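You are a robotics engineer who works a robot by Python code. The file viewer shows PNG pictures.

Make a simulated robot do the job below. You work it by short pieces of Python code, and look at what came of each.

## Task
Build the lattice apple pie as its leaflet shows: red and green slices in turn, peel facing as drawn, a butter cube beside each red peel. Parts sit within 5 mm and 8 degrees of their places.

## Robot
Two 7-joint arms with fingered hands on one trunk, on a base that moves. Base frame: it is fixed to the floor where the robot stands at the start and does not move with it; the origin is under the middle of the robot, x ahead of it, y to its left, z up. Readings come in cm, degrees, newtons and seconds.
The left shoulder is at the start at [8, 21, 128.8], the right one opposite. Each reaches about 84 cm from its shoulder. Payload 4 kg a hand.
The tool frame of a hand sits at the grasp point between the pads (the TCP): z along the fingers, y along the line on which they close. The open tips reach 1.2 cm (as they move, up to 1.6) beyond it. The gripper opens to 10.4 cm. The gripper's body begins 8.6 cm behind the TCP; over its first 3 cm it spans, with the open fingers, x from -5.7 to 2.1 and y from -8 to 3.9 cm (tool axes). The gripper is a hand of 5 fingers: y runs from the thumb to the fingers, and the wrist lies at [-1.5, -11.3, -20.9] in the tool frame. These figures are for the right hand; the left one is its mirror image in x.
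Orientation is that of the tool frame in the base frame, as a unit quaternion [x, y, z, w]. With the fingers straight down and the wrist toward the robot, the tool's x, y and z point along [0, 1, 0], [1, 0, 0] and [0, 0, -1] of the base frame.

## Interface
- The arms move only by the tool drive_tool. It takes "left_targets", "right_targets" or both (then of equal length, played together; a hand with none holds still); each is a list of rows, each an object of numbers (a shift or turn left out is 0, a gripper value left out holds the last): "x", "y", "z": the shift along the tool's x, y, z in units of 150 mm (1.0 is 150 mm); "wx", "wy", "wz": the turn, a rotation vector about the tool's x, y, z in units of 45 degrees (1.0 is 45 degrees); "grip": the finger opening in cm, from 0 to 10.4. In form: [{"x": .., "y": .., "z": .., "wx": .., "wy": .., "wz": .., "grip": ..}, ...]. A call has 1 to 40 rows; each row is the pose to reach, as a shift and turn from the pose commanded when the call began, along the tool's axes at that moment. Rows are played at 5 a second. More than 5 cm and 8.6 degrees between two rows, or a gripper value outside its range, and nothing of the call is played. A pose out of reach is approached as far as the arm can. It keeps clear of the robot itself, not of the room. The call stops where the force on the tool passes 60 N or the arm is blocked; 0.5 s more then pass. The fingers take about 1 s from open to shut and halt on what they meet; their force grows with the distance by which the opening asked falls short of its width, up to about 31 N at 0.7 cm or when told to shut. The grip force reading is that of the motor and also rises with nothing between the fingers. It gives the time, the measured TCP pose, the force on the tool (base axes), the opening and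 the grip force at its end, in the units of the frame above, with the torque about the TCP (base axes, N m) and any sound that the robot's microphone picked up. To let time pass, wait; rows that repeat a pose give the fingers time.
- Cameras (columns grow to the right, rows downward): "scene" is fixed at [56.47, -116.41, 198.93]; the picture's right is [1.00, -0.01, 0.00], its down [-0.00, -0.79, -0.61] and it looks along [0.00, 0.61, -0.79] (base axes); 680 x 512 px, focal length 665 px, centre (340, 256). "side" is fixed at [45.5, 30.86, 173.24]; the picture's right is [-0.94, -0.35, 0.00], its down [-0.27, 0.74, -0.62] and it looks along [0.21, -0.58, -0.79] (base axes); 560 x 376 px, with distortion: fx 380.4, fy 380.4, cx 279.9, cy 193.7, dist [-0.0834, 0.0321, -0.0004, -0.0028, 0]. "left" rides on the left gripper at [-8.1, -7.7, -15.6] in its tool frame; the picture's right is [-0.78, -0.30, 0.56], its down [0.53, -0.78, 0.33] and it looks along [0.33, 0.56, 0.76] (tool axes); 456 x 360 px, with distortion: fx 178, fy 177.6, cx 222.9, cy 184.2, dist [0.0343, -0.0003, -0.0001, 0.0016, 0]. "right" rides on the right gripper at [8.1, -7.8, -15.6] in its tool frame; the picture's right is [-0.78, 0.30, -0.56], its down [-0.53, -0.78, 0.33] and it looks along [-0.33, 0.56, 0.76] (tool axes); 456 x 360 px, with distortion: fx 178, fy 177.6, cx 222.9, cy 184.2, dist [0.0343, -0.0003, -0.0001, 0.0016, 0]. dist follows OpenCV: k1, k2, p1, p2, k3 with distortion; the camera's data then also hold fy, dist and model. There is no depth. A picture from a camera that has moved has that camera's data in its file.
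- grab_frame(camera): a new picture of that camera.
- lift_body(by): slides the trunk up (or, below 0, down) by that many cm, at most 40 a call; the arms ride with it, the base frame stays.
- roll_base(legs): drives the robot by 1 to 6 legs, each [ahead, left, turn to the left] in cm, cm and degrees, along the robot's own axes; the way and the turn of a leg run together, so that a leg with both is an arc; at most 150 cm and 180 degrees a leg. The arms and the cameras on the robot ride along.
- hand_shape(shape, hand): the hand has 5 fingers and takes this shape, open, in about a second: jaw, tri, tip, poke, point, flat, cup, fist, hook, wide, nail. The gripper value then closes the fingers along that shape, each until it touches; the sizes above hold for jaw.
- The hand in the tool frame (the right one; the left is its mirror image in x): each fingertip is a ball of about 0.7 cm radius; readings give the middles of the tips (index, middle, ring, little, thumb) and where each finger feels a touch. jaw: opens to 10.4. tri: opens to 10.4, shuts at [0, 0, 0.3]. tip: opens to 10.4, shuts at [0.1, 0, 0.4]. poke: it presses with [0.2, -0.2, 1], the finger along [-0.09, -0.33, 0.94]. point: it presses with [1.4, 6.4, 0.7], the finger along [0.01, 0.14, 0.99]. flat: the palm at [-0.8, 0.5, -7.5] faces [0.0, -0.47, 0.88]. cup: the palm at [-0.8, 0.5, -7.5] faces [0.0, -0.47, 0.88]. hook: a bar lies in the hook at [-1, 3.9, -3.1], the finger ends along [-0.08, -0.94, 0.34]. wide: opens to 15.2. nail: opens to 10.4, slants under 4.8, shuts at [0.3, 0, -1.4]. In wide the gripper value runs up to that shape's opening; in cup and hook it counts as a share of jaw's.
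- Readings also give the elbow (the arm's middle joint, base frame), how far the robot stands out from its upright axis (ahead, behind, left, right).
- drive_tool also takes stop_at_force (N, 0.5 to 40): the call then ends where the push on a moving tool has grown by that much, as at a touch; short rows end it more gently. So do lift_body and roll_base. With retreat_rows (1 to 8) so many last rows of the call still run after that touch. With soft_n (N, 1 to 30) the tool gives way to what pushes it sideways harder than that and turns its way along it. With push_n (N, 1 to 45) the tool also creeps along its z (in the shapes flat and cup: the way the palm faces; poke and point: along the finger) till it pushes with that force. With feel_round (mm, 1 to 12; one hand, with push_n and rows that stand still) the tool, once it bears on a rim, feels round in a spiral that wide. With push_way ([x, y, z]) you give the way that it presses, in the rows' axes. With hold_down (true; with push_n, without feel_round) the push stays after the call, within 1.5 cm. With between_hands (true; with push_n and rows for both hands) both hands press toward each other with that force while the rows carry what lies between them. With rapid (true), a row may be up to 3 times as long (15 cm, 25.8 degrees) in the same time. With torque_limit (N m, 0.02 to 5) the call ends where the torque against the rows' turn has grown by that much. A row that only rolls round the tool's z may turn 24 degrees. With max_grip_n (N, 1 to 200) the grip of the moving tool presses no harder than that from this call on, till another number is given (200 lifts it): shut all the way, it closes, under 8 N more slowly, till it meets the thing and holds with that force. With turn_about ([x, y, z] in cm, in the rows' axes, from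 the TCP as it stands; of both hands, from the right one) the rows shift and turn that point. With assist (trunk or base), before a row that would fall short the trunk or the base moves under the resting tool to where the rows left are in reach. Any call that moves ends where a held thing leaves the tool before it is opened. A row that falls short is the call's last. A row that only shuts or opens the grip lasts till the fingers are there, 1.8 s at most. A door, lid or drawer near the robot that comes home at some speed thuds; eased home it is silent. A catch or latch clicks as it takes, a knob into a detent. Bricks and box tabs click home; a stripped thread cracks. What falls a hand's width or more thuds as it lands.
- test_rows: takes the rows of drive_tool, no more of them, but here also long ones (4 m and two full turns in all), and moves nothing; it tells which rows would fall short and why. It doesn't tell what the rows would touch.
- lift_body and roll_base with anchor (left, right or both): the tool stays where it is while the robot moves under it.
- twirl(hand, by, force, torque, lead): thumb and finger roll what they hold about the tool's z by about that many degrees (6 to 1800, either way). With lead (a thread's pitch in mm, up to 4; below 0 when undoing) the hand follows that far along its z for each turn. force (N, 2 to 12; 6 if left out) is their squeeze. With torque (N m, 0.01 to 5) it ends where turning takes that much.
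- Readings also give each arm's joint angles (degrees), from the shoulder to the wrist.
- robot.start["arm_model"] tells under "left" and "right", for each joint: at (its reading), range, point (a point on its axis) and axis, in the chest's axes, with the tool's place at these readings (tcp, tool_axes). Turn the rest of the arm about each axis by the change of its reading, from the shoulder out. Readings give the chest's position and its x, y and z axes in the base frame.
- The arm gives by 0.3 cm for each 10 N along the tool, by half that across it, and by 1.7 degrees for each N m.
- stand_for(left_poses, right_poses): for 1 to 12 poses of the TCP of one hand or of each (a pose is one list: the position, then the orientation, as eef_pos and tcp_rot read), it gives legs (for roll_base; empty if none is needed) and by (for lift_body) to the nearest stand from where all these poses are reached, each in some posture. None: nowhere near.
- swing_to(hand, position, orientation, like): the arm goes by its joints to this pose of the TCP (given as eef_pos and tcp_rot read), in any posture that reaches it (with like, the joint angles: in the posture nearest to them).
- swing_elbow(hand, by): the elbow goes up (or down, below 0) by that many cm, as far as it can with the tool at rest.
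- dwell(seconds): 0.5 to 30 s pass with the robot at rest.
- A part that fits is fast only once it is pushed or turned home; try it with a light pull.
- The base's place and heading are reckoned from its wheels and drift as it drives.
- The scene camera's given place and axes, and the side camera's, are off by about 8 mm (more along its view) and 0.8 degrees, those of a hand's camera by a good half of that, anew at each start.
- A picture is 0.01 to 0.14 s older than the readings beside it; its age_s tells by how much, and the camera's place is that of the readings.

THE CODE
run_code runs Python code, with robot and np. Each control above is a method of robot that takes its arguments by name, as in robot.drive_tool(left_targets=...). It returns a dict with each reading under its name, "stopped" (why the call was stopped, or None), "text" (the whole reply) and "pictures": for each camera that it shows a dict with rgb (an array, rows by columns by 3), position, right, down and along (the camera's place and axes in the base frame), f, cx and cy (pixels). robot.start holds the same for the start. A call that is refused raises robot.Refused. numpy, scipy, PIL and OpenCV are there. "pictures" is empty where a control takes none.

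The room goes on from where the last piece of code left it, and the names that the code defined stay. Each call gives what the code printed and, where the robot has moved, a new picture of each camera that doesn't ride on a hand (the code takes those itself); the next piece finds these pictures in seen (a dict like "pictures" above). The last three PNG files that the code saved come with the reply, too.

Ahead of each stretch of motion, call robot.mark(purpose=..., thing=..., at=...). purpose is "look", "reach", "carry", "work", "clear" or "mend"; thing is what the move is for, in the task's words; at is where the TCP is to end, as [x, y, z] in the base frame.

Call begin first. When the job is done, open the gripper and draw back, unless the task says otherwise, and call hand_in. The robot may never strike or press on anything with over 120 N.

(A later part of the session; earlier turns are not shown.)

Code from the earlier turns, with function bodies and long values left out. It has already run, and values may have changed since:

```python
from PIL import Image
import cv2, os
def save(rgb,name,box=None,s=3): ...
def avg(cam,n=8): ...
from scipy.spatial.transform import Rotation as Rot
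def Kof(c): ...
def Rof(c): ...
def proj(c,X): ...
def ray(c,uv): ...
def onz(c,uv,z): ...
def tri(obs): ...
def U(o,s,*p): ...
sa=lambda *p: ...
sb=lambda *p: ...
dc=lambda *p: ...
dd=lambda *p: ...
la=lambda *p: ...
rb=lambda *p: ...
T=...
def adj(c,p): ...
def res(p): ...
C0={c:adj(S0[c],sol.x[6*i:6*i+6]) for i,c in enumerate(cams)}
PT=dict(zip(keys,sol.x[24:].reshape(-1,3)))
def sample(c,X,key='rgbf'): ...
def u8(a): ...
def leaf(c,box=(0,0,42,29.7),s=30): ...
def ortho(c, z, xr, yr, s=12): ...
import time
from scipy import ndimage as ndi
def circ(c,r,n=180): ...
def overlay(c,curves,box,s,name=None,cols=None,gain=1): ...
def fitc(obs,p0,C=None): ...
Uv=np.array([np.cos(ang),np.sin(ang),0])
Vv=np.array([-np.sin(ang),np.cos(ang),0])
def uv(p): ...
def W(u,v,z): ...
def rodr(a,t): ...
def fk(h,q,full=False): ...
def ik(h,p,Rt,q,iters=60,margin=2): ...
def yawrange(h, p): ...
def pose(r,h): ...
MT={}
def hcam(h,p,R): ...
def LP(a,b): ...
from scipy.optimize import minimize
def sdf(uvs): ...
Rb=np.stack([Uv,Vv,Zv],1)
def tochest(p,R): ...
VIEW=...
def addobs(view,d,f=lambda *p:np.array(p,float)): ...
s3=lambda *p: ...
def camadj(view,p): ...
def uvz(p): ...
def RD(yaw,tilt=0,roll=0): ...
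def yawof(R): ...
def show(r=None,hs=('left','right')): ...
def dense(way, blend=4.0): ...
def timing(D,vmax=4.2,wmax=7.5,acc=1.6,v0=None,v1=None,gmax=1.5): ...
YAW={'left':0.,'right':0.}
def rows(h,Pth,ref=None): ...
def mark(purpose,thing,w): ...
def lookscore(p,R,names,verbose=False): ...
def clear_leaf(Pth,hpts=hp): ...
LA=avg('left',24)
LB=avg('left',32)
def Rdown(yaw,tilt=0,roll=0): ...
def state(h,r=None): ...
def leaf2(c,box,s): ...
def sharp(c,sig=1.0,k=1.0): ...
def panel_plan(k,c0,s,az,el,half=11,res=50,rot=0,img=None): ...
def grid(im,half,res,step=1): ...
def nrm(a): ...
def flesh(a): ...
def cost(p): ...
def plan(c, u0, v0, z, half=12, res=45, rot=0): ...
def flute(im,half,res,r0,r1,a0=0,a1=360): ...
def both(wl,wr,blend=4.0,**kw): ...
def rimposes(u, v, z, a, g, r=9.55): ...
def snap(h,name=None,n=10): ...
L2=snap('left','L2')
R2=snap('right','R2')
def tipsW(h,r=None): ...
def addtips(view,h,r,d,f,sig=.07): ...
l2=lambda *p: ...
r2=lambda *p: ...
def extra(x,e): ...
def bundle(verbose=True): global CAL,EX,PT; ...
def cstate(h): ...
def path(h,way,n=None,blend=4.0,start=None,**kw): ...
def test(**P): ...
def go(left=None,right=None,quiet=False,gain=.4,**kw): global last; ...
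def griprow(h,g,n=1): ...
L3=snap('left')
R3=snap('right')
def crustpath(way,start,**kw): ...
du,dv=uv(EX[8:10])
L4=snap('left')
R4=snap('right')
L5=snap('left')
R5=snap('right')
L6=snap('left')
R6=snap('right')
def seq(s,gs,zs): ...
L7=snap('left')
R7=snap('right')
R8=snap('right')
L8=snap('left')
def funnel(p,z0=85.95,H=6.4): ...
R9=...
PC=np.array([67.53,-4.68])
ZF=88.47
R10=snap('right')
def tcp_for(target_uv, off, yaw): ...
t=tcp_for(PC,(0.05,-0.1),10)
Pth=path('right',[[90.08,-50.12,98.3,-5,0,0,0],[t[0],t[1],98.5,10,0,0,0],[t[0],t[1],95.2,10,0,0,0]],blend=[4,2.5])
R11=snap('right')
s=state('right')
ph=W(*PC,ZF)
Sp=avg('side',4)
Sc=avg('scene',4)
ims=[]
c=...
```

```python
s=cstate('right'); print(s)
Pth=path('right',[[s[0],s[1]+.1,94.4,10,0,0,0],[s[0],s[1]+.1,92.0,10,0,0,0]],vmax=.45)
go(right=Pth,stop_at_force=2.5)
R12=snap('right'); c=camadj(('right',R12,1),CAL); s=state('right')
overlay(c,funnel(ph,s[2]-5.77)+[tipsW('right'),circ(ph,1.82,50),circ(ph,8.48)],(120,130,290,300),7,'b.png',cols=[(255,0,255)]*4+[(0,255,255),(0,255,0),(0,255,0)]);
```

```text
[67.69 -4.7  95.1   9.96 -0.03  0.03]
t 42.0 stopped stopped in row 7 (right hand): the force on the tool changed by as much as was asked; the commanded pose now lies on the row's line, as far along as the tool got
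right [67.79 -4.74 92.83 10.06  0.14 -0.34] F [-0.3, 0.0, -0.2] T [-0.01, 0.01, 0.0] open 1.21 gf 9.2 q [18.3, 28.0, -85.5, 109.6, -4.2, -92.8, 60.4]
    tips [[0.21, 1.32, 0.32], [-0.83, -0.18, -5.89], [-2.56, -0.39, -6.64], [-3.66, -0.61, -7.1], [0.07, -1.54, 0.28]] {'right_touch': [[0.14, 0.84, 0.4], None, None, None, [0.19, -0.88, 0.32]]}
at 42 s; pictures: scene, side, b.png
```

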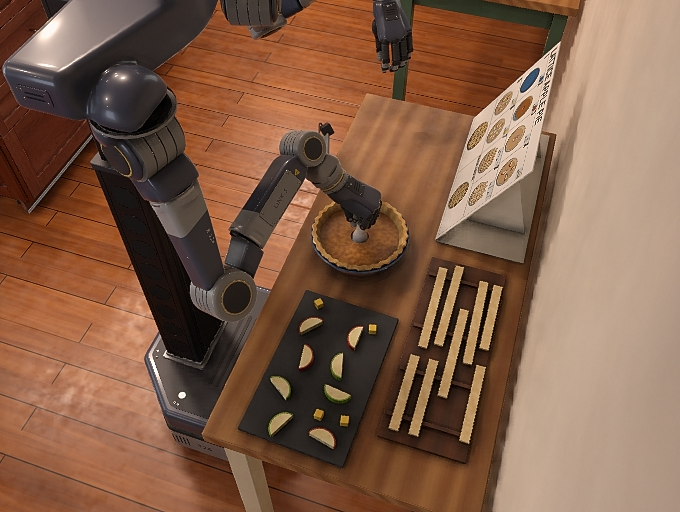

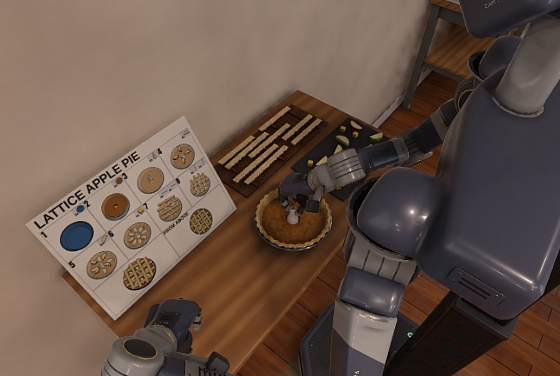

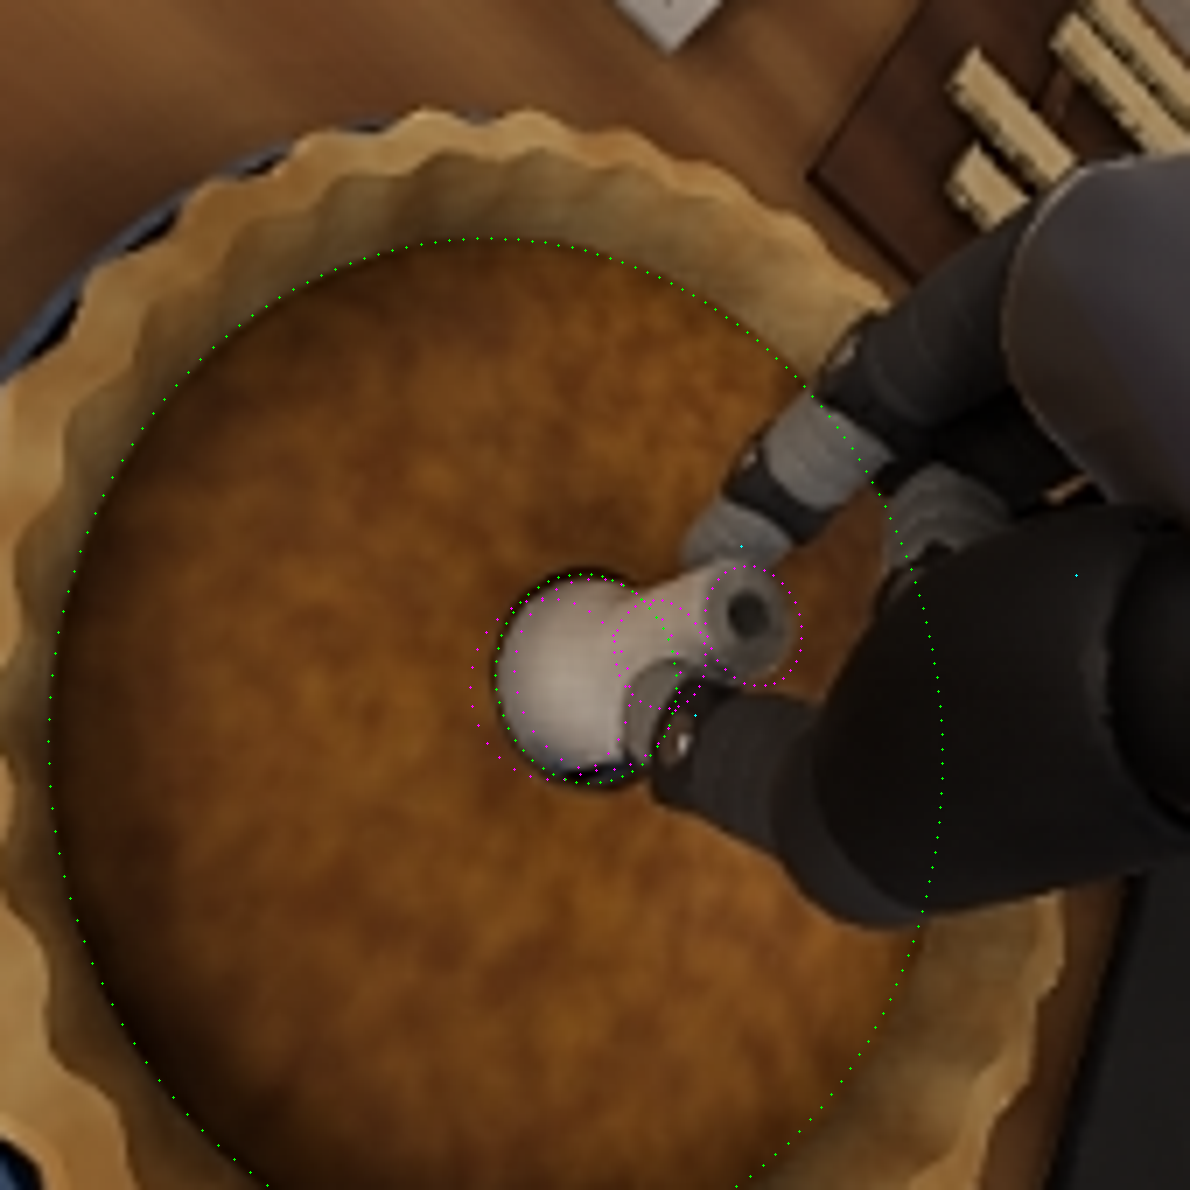

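```python
def seg(L,h,inset=0,n=17):
    R=((L/2)**2+h*h)/(2*h); cy=h/2-R; r=R-inset; a=np.arccos(min(1,(R-h)/r))
    t=np.linspace(a,-a,n); return np.stack([r*np.sin(t),cy+r*np.cos(t)],1)   # x along, y to the peel; anticlockwise
SH=dict(L=5.3,h=2.1,t=1.15,peel=.15,cube=1.4)
def place(P2,u,v,psi,z):
    # local y has heading psi (deg, table axes), local x is to its right
    a=np.radians(psi); y=np.cos(a)*Uv+np.sin(a)*Vv; x=np.sin(a)*Uv-np.cos(a)*Vv
    return W(u,v,z)+P2[:,:1]*x+P2[:,1:2]*y
def faces(kind,p,cam,sh=None):
    sh=sh or SH; u,v,psi,z=p[:4]
    if kind=='slice': out=seg(sh['L'],sh['h']); t=sh['t']; n=len(out); cls=[2+(i*4)//(n-1) for i in range(n-1)]+[6]
    elif kind=='cube': c=sh['cube']/2; out=np.array([[c,-c],[c,c],[-c,c],[-c,-c]]); t=sh['cube']; cls=[2,3,4,5]
    else:
        l,w=sh[kind]/2,sh['w']/2; out=np.array([[l,-w],[l,w],[-l,w],[-l,-w]]); t=sh['st']; cls=[2,3,4,5]
    top=place(out,u,v,psi,z); bot=top-[0,0,t]
    if len(p)>4:
        a=np.radians(psi); y=np.cos(a)*Uv+np.sin(a)*Vv; x=np.sin(a)*Uv-np.cos(a)*Vv
        Rr=Rot.from_rotvec(np.radians(p[4])*y+np.radians(p[5] if len(p)>5 else 0)*x).as_matrix(); c0=W(u,v,z-t/2); f=lambda X:(X-c0)@Rr.T+c0
    else: f=lambda X:X
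    top,bot=f(top),f(bot); Fs=[]; n=len(out)
    for i in range(n):
        j=(i+1)%n; nr=np.cross(top[j]-top[i],top[i]-bot[i])
        if nr@(cam['position']-top[i])>0: Fs.append((cls[i],np.array([top[i],top[j],bot[j],bot[i]])))
    if kind=='slice': Fs+=[(1,top),(0,f(place(seg(sh['L'],sh['h'],sh['peel']),u,v,psi,z)))]
    else: Fs.append((0,top))
    return Fs
def dens(X,step=1.0):
    o=[]
    for a,b in zip(X,np.roll(X,-1,0)):
        n=max(1,int(np.linalg.norm(b-a)/step)); o+=[a+(b-a)*i/n for i in range(n)]
    return np.array(o)
SS=5
def render(Fs,cam,box,sig):
    w,h=box[2]-box[0],box[3]-box[1]; lab=np.full((h*SS,w*SS),255,np.uint8)
    Xs=[dens(X,2.0) for _,X in Fs]; q=proj(cam,np.vstack(Xs)); i=0
    for (k,_),X in zip(Fs,Xs):
        cv2.fillPoly(lab,[np.round((((q[i:i+len(X)]-box[:2])*SS)-.5)*16).astype(np.int32)],int(k),cv2.LINE_8,4); i+=len(X)
    ks=sorted(set(k for k,_ in Fs))
    return np.stack([cv2.GaussianBlur(cv2.resize((lab==k).astype(np.float32),(w,h),interpolation=cv2.INTER_AREA),(0,0),sig) for k in ks],-1)
SIG={'scene':.45,'side':.55,'left':.9,'right':.65}
class Obs:
    def __init__(s,kind,p,cam,ck,pad=3,mask=None):
        s.kind,s.cam,s.sig=kind,cam,SIG[ck]
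        q=proj(cam,np.vstack([X for _,X in faces(kind,p,cam)])); H,Wd=cam['rgb'].shape[:2]
        s.box=np.array([max(0,int(q[:,0].min())-pad-3),max(0,int(q[:,1].min())-pad-3),min(Wd,int(q[:,0].max())+pad+4),min(H,int(q[:,1].max())+pad+4)])
        b=s.box; s.img=cam['rgbf'][b[1]:b[3],b[0]:b[2]]
        m=render(faces(kind,p,cam),cam,b,.3).sum(-1)>.3; s.m=ndi.binary_dilation(m,iterations=pad)
        if mask is not None: s.m&=mask[b[1]:b[3],b[0]:b[2]]
        yy,xx=np.mgrid[:b[3]-b[1],:b[2]-b[0]]; s.xx=(xx/xx.max()-.5)[s.m]; s.yy=(yy/yy.max()-.5)[s.m]
    def cost(s,p,sh=None):
        A=render(faces(s.kind,p,s.cam,sh),s.cam,s.box,s.sig)[s.m]; bg=1-A.sum(1)
        B=np.c_[A,bg,bg*s.xx,bg*s.yy,A[:,0]*s.xx,A[:,0]*s.yy]; y=s.img[s.m]
        co=np.linalg.solve(B.T@B+1e-3*np.eye(B.shape[1]),B.T@y); e=np.linalg.norm(B@co-y,axis=1)
        return np.sum(np.sqrt(e*e+20**2)-20)
def fit(obs,p0,free=(0,1,2),steps=(.2,.2,4,.2,4,4),w=None,tol=.004):
    p0=np.array(p0,float); free=list(free); st=np.array(steps)[free]
    def f(x):
        p=p0.copy(); p[free]+=x*st; return sum(o.cost(p)*(w[i] if w else 1) for i,o in enumerate(obs))
    x=np.zeros(len(free))
    for sc in(1,.3):
        s=minimize(f,x,method='Nelder-Mead',options=dict(initial_simplex=np.vstack([x,x+sc*np.eye(len(free))]),xatol=.03,fatol=1e9,maxfev=250)); x=s.x
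    p=p0.copy(); p[free]+=x*st; return p
def outline(kind,p,cam): return np.vstack([dens(X,.25) for k,X in faces(kind,p,cam) if k<=(1 if kind=='slice' else 0) and (kind!='slice' or k==1)])
C1={v:camadj(v,CAL) for v in VIEW}; ZS=86.45
def frompix(px,psi):
    x,y=110-px[1]/12,30-px[0]/12; X=onz(C1['scene'],proj(C0['scene'],[x,y,88]),ZS+1.15)[0]; return np.r_[uv(X),psi,ZS+1.15]
SL={'R1':frompix((965,597),179),'R2':frompix((933,700),141),'R3':frompix((1020,704),11),'R4':frompix((1208,662),80),
    'G1':frompix((1041,636),196),'G2':frompix((1115,639),260),'G3':frompix((1092,755),55),'G4':frompix((1174,761),152)}
t0=time.time()
for k in SL:
    for it in range(2): SL[k]=fit([Obs('slice',SL[k],C1['scene'],'scene')],SL[k])
    print(k,SL[k])
print(time.time()-t0)
overlay(C1['scene'],[outline('slice',p,C1['scene']) for p in SL.values()],(255,290,385,460),7,'a.png',cols=[(0,255,255)])
overlay(C1['R1'],[outline('slice',p,C1['R1']) for p in SL.values()],(0,90,170,235),7,'b.png',cols=[(0,255,255)]);
```

```text
R1 [ 73.8  -27.97 177.93  87.6 ]
R2 [ 64.62 -28.09 140.54  87.6 ]
R3 [ 66.94 -35.34   8.32  87.6 ]
R4 [ 75.22 -48.75  78.02  87.6 ]
G1 [ 72.73 -35.05 194.84  87.6 ]
G2 [ 74.56 -40.83 263.46  87.6 ]
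G3 [ 64.72 -42.18  56.55  87.6 ]
G4 [ 66.5  -49.01 154.99  87.6 ]
4.447270154953003
at 42 s; pictures: a.png, b.png
```

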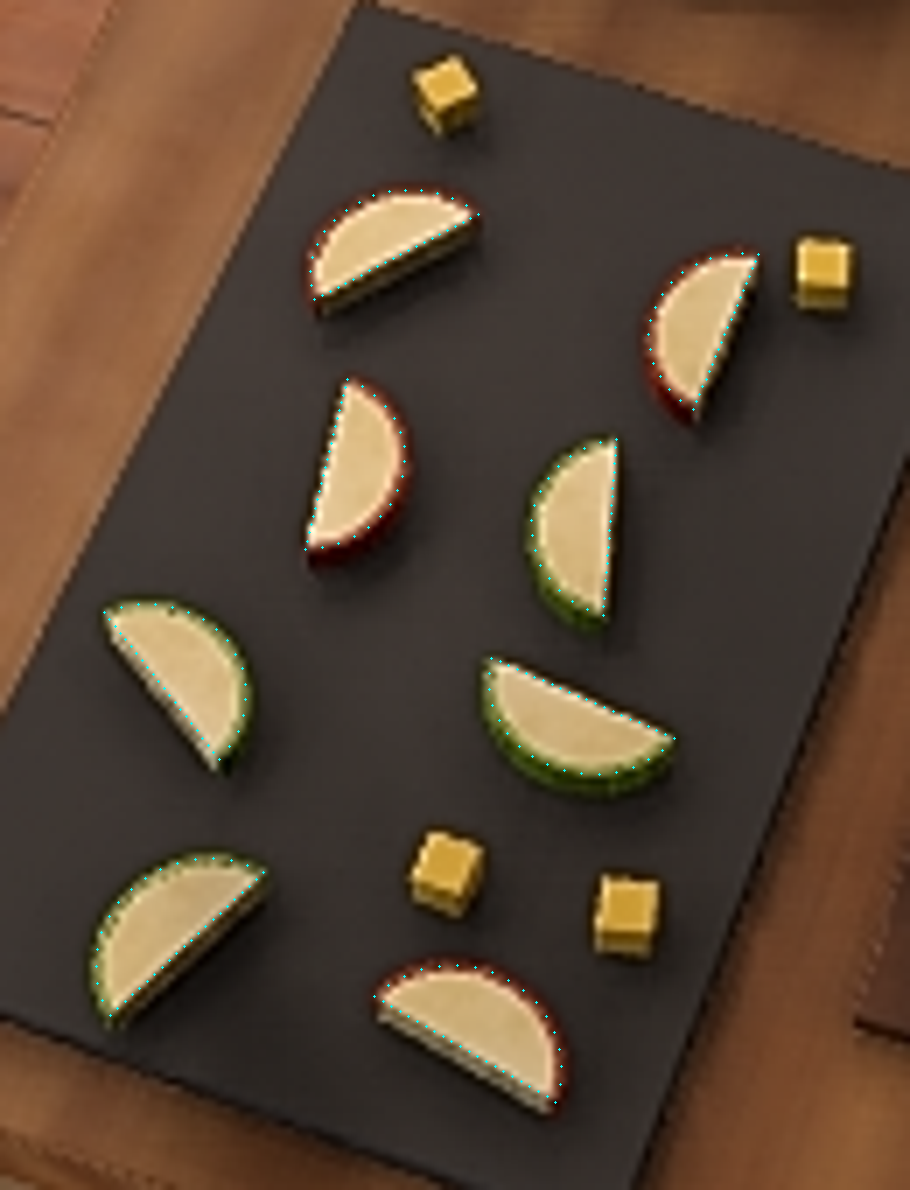

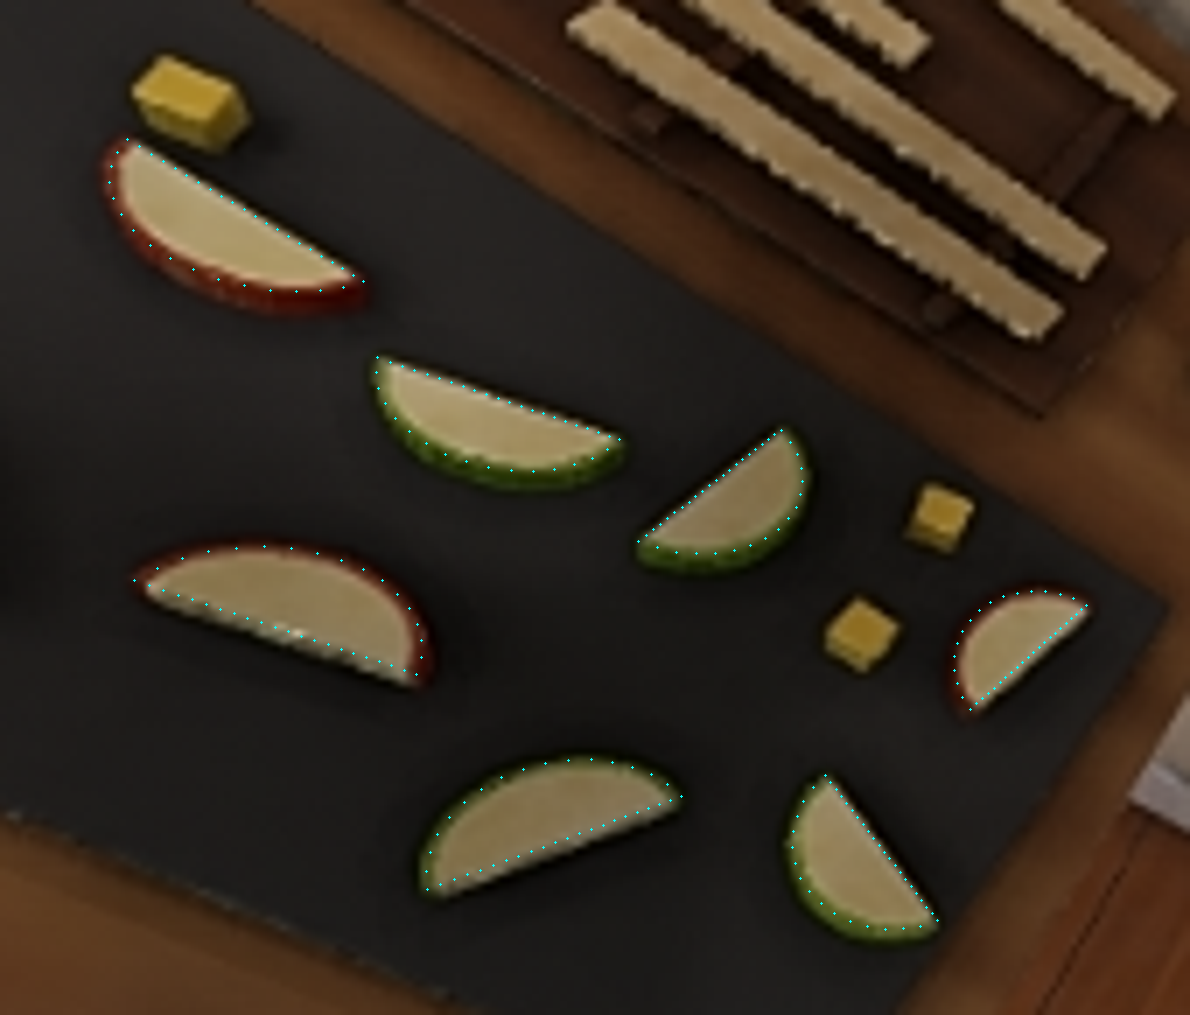

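```python
t0=time.time()
for rnd in range(2):
    OB={k:[Obs('slice',SL[k],C1['scene'],'scene'),Obs('slice',SL[k],C1['R1'],'right')] if k!='R2' else [Obs('slice',SL[k],C1['scene'],'scene')] for k in SL}
    for k in SL: SL[k]=fit(OB[k],SL[k],free=(0,1,2,3) if k!='R2' else (0,1,2))
    names=['L','h','t','peel']
    def f(x):
        sh=dict(SH,**dict(zip(names,x))); return sum(o.cost(SL[k],sh) for k in SL for o in OB[k])
    x0=np.array([SH[n] for n in names]); s=minimize(f,x0,method='Nelder-Mead',options=dict(initial_simplex=np.vstack([x0,x0+np.diag([.15,.1,.15,.05])]),xatol=.005,fatol=1e9,maxfev=120))
    SH.update(dict(zip(names,map(float,s.x)))); print(SH)
for k in SL: print(k,SL[k])
CB={}
for k in('b1','b2','b3','b4'):
    vs=[('scene','scene')]+[(v,'right' if v[0] in 'Rr' else 'left') for v in ('R1','L1','right') if v in T[k]]
    best=None
    for a in(0,30,60):
        p=np.r_[uv(PT[k]),a,87.95]; ob=[Obs('cube',p,C1[v],ck) for v,ck in vs]; p=fit(ob,p,steps=(.2,.2,10,.2)); e=sum(o.cost(p) for o in ob)
        if best is None or e<best[0]: best=(e,p)
    p=best[1]; ob=[Obs('cube',p,C1[v],ck) for v,ck in vs]; CB[k]=fit(ob,p,free=(0,1,2,3))
    print(k,CB[k],[(c,round(sum(o.cost(CB[k],dict(SH,cube=c)) for o in ob))) for c in(1.2,1.3,1.4,1.5)])
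print(time.time()-t0)
```

```text
{'L': 5.399674345441181, 'h': 2.1156924208730747, 't': 1.0246732299539305, 'peel': 0.16614366179593387, 'cube': 1.4}
{'L': 5.399674345441181, 'h': 2.1156924208730747, 't': 1.0246732299539305, 'peel': 0.16614366179593387, 'cube': 1.4}
R1 [ 73.79 -27.98 177.85  87.66]
R2 [ 64.63 -28.08 140.34  87.6 ]
R3 [ 66.94 -35.33   8.21  87.62]
R4 [ 75.22 -48.78  77.78  87.71]
G1 [ 72.74 -35.08 194.77  87.63]
G2 [ 74.55 -40.9  263.37  87.75]
G3 [ 64.72 -42.16  56.14  87.57]
G4 [ 66.51 -49.02 154.22  87.6 ]
b1 [ 64.87 -23.09  48.03  87.95] [(1.2, 6949), (1.3, 4817), (1.4, 4258), (1.5, 5929)]
b2 [ 76.79 -25.25  14.13  87.95] [(1.2, 12014), (1.3, 9249), (1.4, 8704), (1.5, 10441)]
b3 [ 72.93 -45.44  -1.44  87.95] [(1.2, 6077), (1.3, 4438), (1.4, 4431), (1.5, 5674)]
b4 [ 77.66 -45.08  12.35  88.04] [(1.2, 6490), (1.3, 5230), (1.4, 4760), (1.5, 6002)]
30.16277837753296
at 42 s; pictures: none, as the robot has not moved
```

```python
s=cstate('right'); mark('clear','pie funnel',[s[0],s[1],96.5])
P1=np.array([np.r_[s[:6],2.0],np.r_[s[:6],2.9]])
k='R3'; p=SL[k]
P2=path('right',[[s[0],s[1],97.2,10,0,0,3.0],[p[0],p[1]+4,94.5,p[2],0,0,3.0],[p[0],p[1],90.5,p[2],0,0,3.0],[p[0],p[1],88.3,p[2],0,0,3.0]],start=P1[-1],blend=[2,4,1.5])
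print(P2[:,:4])
go(right=np.vstack([P1,P2[:3]]),quiet=True,gain=0) if False else None
mark('reach','red apple slice',[p[0],p[1],87.6])
go(right=np.vstack([P1,P2]))
R13=snap('right'); c=camadj(('right',R13,1),CAL)
overlay(c,[outline('slice',p,c),tipsW('right')],(160,160,290,290),9,'b.png',cols=[(0,255,255),(255,0,255)]);
```

```text
[[ 67.79  -4.74  94.07  10.04]
 [ 67.77  -5.26  96.67   9.97]
 [ 67.65  -9.12  96.76   9.71]
 [ 67.52 -13.16  96.34   9.43]
 [ 67.39 -17.2   95.93   9.16]
 [ 67.26 -21.25  95.52   8.89]
 [ 67.13 -25.29  95.11   8.62]
 [ 67.01 -29.31  94.58   8.35]
 [ 66.94 -32.81  92.97   8.21]
 [ 66.94 -34.84  90.88   8.21]
 [ 66.94 -35.33  89.12   8.21]
 [ 66.94 -35.33  88.3    8.21]]
t 46.7 stopped None
right [ 66.99 -35.26  88.25   8.27  -0.23   0.1 ] F [0.6, -0.1, 0.0] T [-0.03, 0.03, -0.03] open 2.76 gf 0.0 q [98.7, 65.5, -129.9, 117.9, 21.9, -40.0, 42.6]
    tips [[0.03, 2.21, 0.34], [-0.81, -0.42, -4.64], [-2.52, -0.66, -5.63], [-3.65, -0.88, -6.21], [0.02, -2.16, 0.35]] {}
at 47 s; pictures: scene, side, b.png
```

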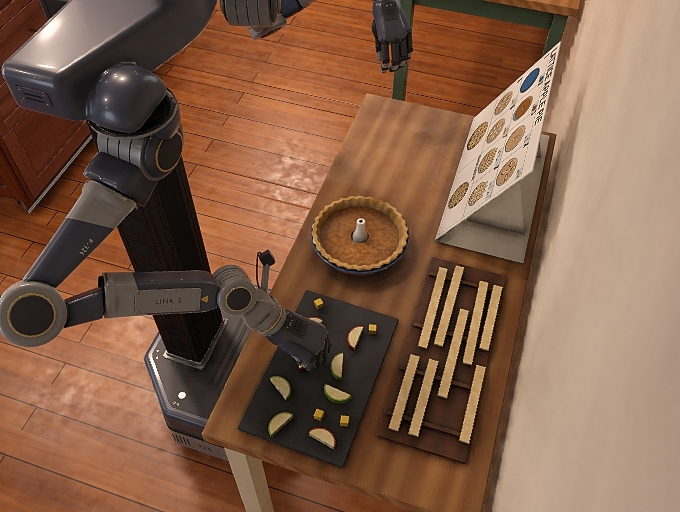

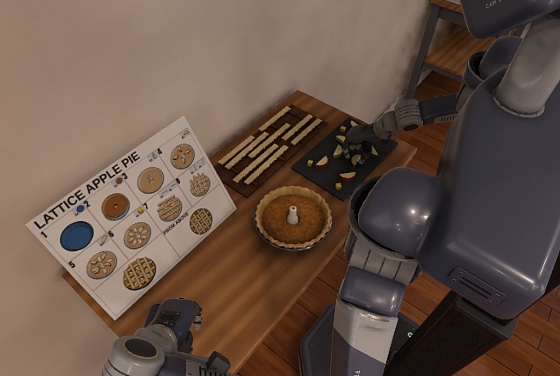

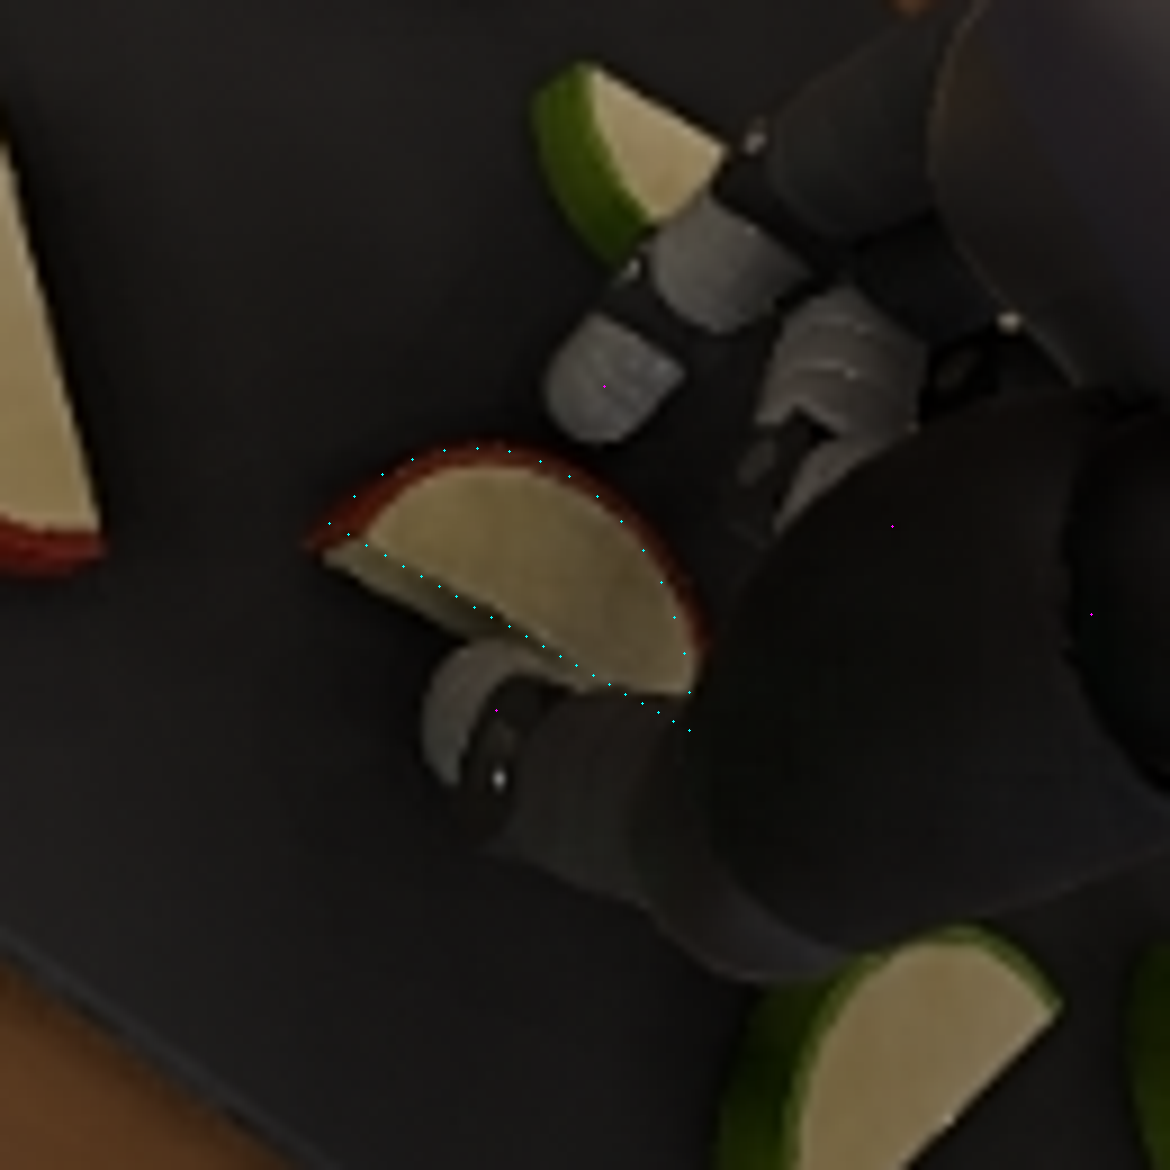

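```python
Pth=path('right',[[p[0]+.05,p[1]-.03,87.1,p[2],0,0,3.0]],vmax=.25)
go(right=Pth,stop_at_force=2.0)
print(camadj(('right',snap('right',n=1),1),CAL)['position'][2]-15.6)
```

```text
t 47.8 stopped stopped in row 3 (right hand): the force on the tool changed by as much as was asked; the commanded pose now lies on the row's line, as far along as the tool got
right [ 66.95 -35.23  87.99   8.27  -0.23   0.1 ] F [-0.6, 0.0, 0.9] T [0.0, -0.02, 0.0] open 2.84 gf 0.1 q [98.9, 65.2, -130.2, 117.6, 21.6, -39.6, 42.5]
    tips [[0.03, 2.21, 0.34], [-0.81, -0.42, -4.64], [-2.52, -0.66, -5.63], [-3.65, -0.88, -6.21], [-0.1, -2.31, 0.29]] {'right_touch': [[0.21, 2.39, 1.29], None, None, None, None]}
88.10859797992514
at 48 s; pictures: scene, side
```

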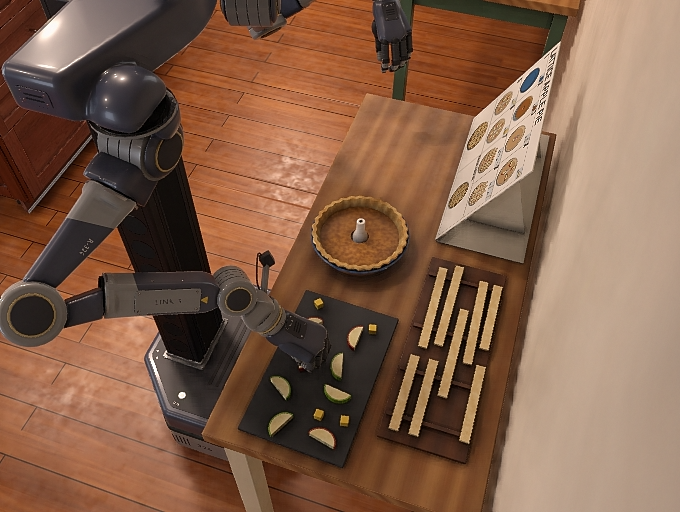

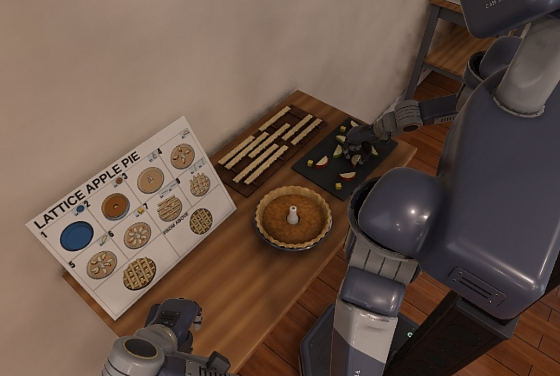

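```python
s=cstate('right')
go(right=np.array([np.r_[s[:2],s[2]+.03,s[3:],0]]),max_grip_n=8)
R14=snap('right'); c=camadj(('right',R14,1),CAL)
overlay(c,[outline('slice',p,c),tipsW('right')],(160,160,290,290),9,'b.png',cols=[(0,255,255),(255,0,255)],gain=1.6);
```

```text
t 48.5 stopped None
right [ 67.08 -35.21  88.08   8.27  -0.23   0.1 ] F [-0.6, -0.3, 0.8] T [0.0, 0.0, -0.01] open 1.27 gf 4.9 q [98.9, 65.3, -130.1, 117.8, 21.7, -39.7, 42.6]
    tips [[0.05, 1.53, 0.54], [-0.81, -0.42, -4.64], [-2.52, -0.66, -5.63], [-3.65, -0.88, -6.21], [-0.06, -1.74, 0.39]] {'right_touch': [[-0.04, 1.03, 0.49], None, None, None, [0.0, -1.05, 0.41]]}
at 48 s; pictures: scene, side, b.png
```

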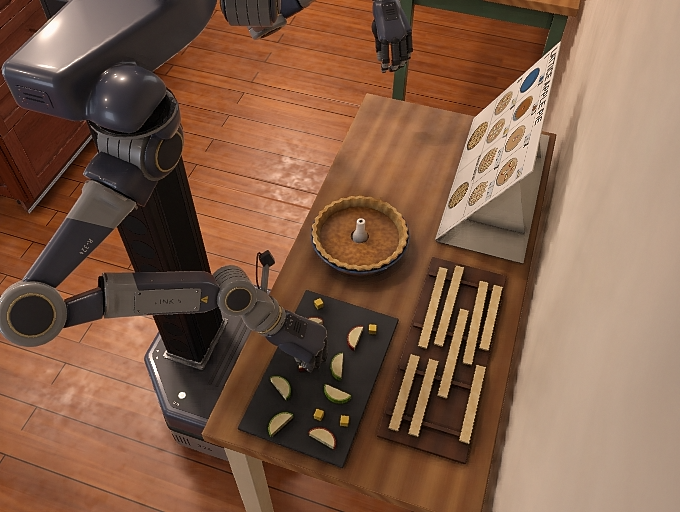

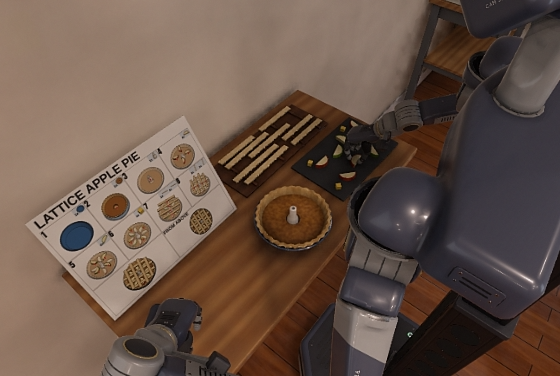

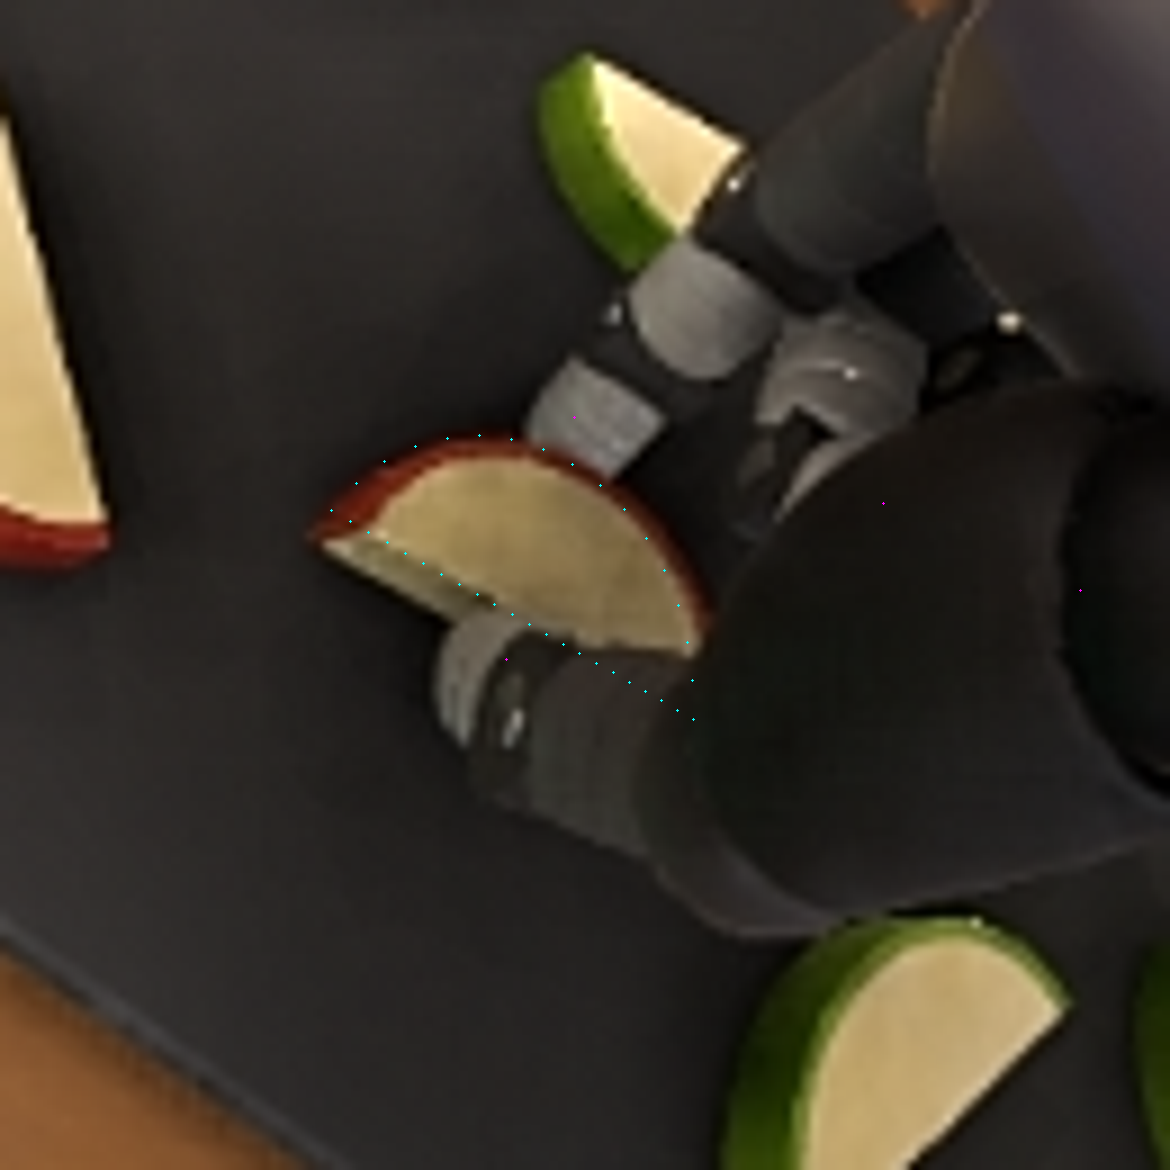

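```python
ZF=88.6; ZS=86.7
MP=np.array([8.1,-7.76,-15.63]); MR=MT['right'][1]@Rot.from_rotvec(np.radians([.16,-.05,.04])).as_matrix()
def best(c,usecmd=True):
    # TCP pose from the reading, the camera's reading and the command; returns pose and the camera placed by it
    p1,R1=pose(c['r'],'right'); R2=Rof(c)@MR.T; p2=c['position']-R2@MP
    ps,Rs=[p1,p2],[R1,R2]
    p=np.mean(ps,0); R=Rot.from_matrix(np.array(Rs)).mean().as_matrix()
    cc=dict(c); cc['position']=p+R@MP; cc['right'],cc['down'],cc['along']=(R@MR).T
    return p,R,camadj(('right',cc,1),CAL)
def slot(phi,r=5.3): a=np.radians(phi-90); return PC+r*np.array([np.cos(a),np.sin(a)])
def handmask(polys,o=(160,160),s=9):
    m=np.ones((360*4,456*4),np.uint8)
    for q in polys: cv2.fillPoly(m,[np.round((np.array(q)/s+o)*4).astype(np.int32)],0)
    return cv2.resize(m.astype(np.float32),(456,360),interpolation=cv2.INTER_AREA)>.99
MASK_S=handmask([[(420,670),(462,600),(560,612),(680,635),(720,560),(790,480),(1400,300),(1400,1300),(900,1000),(450,800)],[(510,440),(560,345),(670,235),(950,0),(1400,0),(1400,400),(780,530),(640,470),(610,475),(560,440)]])
def wrap(a): return (a+180)%360-180
def inhand(kind,c,p0,mask,free=(0,1,2),steps=(.15,.15,3,.15,4,4)):
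    p,R,cam=best(c); q=np.array(p0,float)
    for it in range(2): q=fit([Obs(kind,q,cam,'right',mask=mask)],q,free=free,steps=steps)
    return q,np.r_[uvz(p),yawof(R)],cam
def correct(q,tcp,target,psi,sym=360):
    # TCP u,v,yaw that brings the part q to the target
    d=(psi-q[2]+sym/2)%sym-sym/2; a=np.radians(d); o=q[:2]-tcp[:2]
    o=np.array([o[0]*np.cos(a)-o[1]*np.sin(a),o[0]*np.sin(a)+o[1]*np.cos(a)])
    y=tcp[3]+d; y+=360*np.round((YAW['right']-y)/360)
    return np.r_[np.array(target)-o,y]
def pieover(cam,extra=[],box=(110,110,330,330),s=5.5,name='b.png',gain=1.3):
    return overlay(cam,[circ(W(*PC,ZF-.1),8.48)]+extra,box,s,name,cols=[(0,255,0)]+[(0,255,255),(255,0,255)]+[(255,255,255)]*20,gain=gain)
t=slot(0); s=cstate('right')
mark('carry','red apple slice',[t[0],t[1],89.95])
Pth=path('right',[[s[0],s[1],93.6,s[3],0,0,0],[t[0],t[1],93.8,0,0,0,0],[t[0],t[1],91.0,0,0,0,0]],blend=[3.5,2])
go(right=Pth)
c=snap('right'); s=state('right'); q,tcp,cam=inhand('slice',c,[s[0],s[1],s[3],s[2]-.28],MASK_S); print(q,tcp,correct(q,tcp,t,0))
pieover(cam,[outline('slice',q,cam),outline('slice',[*t,0,ZF+1.05],cam)]);
```

```text
t 51.1 stopped None
right [67.69 -9.86 90.87  0.2   0.16 -0.03] F [-0.4, 0.7, -0.7] T [0.01, -0.01, 0.02] open 1.66 gf 8.0 q [37.7, 24.1, -100.1, 112.6, -9.7, -92.1, 64.8]
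    tips [[0.19, 1.38, 0.41], [-1.0, -0.23, -5.79], [-2.48, -0.51, -6.61], [-3.71, -0.48, -6.97], [-0.05, -1.68, 0.26]] {'right_touch': [[-0.07, 0.87, 0.41], None, None, None, [0.01, -1.23, 0.3]]}
[67.58 -9.91  3.41 90.59] [67.61 -9.81 90.82  0.16] [67.57 -9.87 -3.25]
at 51 s; pictures: scene, side, b.png
```

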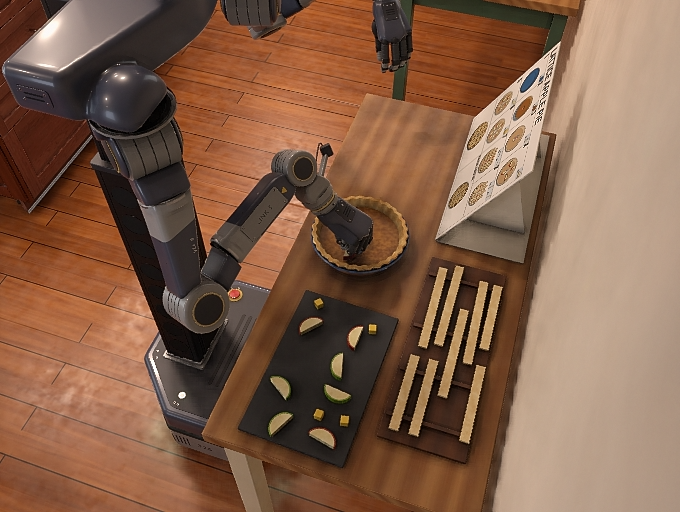

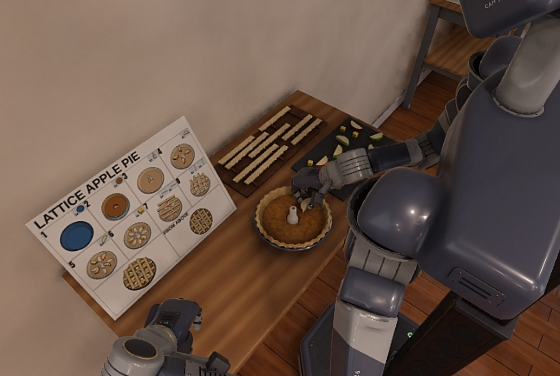

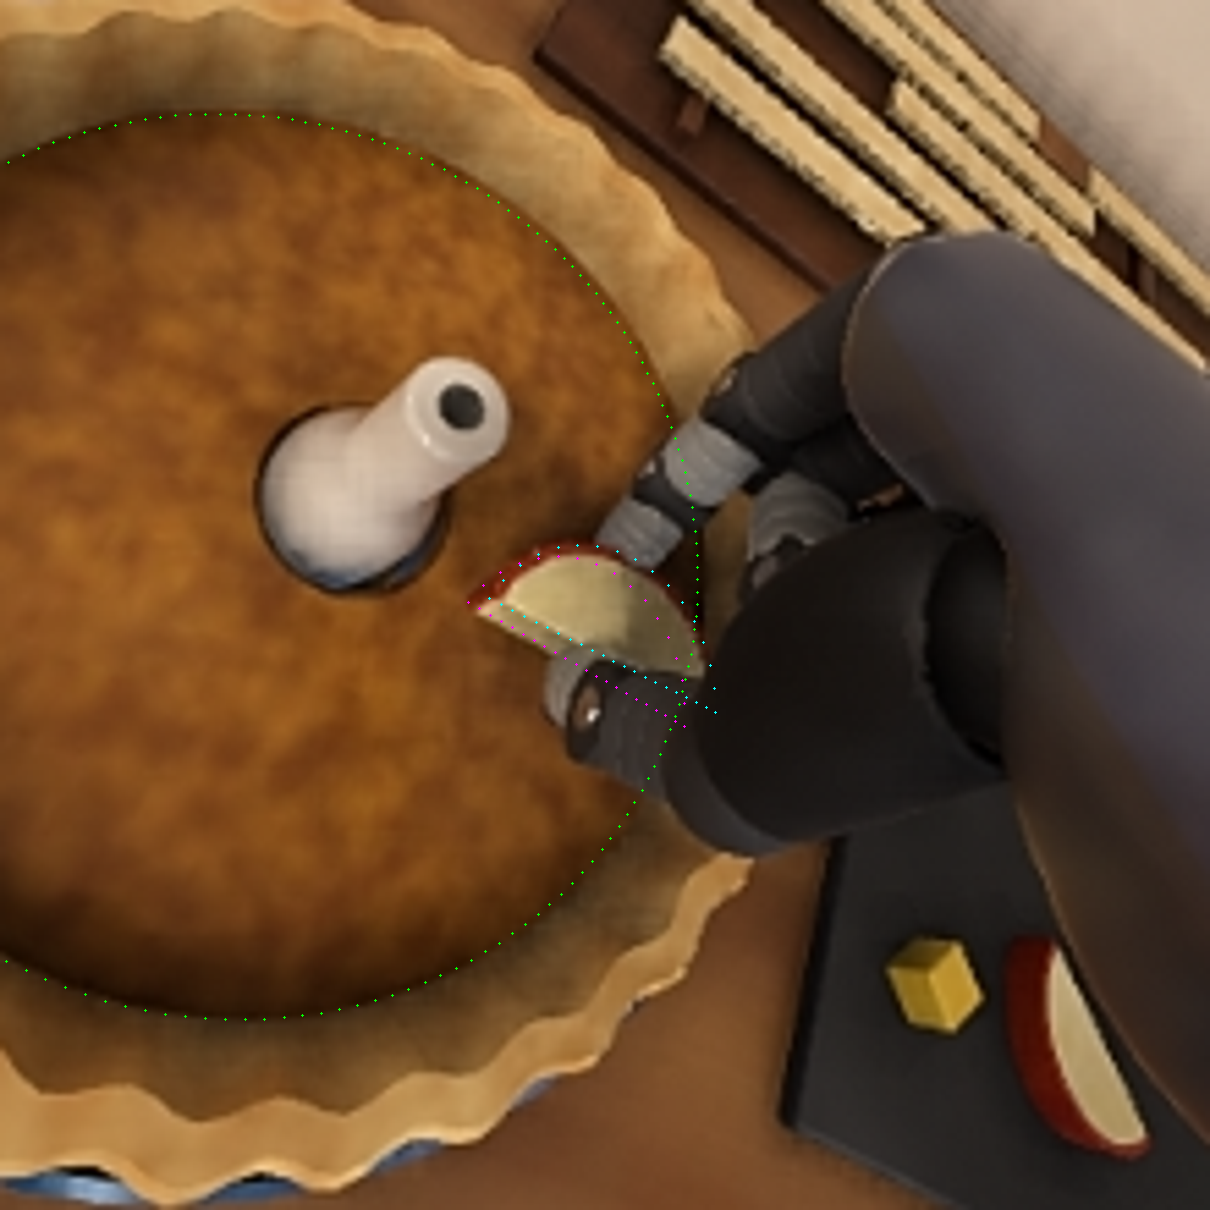

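```python
def feat(img,wl=25):
    a=cv2.GaussianBlur(img,(0,0),.3)+12; l=np.log(a)
    return np.stack([(l[...,0]-l[...,1])*160,(l[...,1]-l[...,2])*160,l.mean(-1)*wl*2],-1).astype(np.float32)
def inhand(kind,c,p0,mask,free=(0,1,2),steps=(.15,.15,3,.15,4,4),wl=25):
    p,R,cam=best(c); q=np.array(p0,float); cf=dict(cam); cf['rgbf']=feat(cam['rgbf'],wl) if wl is not None else cam['rgbf']
    for it in range(2): q=fit([Obs(kind,q,cf,'right',mask=mask,pad=2)],q,free=free,steps=steps)
    return q,np.r_[uvz(p),yawof(R)],cam
ims=[]
for cc_ in(R14,c):
    s=state('right',cc_['r'])
    for wl in(None,50,25):
        q,tcp,cam=inhand('slice',cc_,[s[0],s[1],s[3],s[2]-.28],MASK_S,wl=wl); print(wl,q[:2]-tcp[:2],q[2]-tcp[3])
    q5,_,_=inhand('slice',cc_,list(q)+[0,0],MASK_S,free=(0,1,2,4),wl=50); print('with tilt',q5[:2]-tcp[:2],q5[2]-tcp[3],q5[4:])
    ims.append(overlay(cam,[outline('slice',q,cam)],(188,198,248,248),13,gain=1.5))
Image.fromarray(np.hstack(ims)).save('b.png')
```

```text
None [ 0.03 -0.07] 3.6568453312182303
50 [ 0.04 -0.06] 4.060377617115233
25 [ 0.06 -0.03] 4.994203305864513
with tilt [ 0.06 -0.03] 4.836031677224321 [-0.28  0.  ]
None [-0.04 -0.09] 3.8351652430431926
50 [-0.04 -0.09] 3.7469037095122593
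25 [-0.01 -0.11] 3.74744576087429
with tilt [-0.01 -0.1 ] 3.6596379511895747 [0.29 0.  ]
at 51 s; pictures: b.png
```

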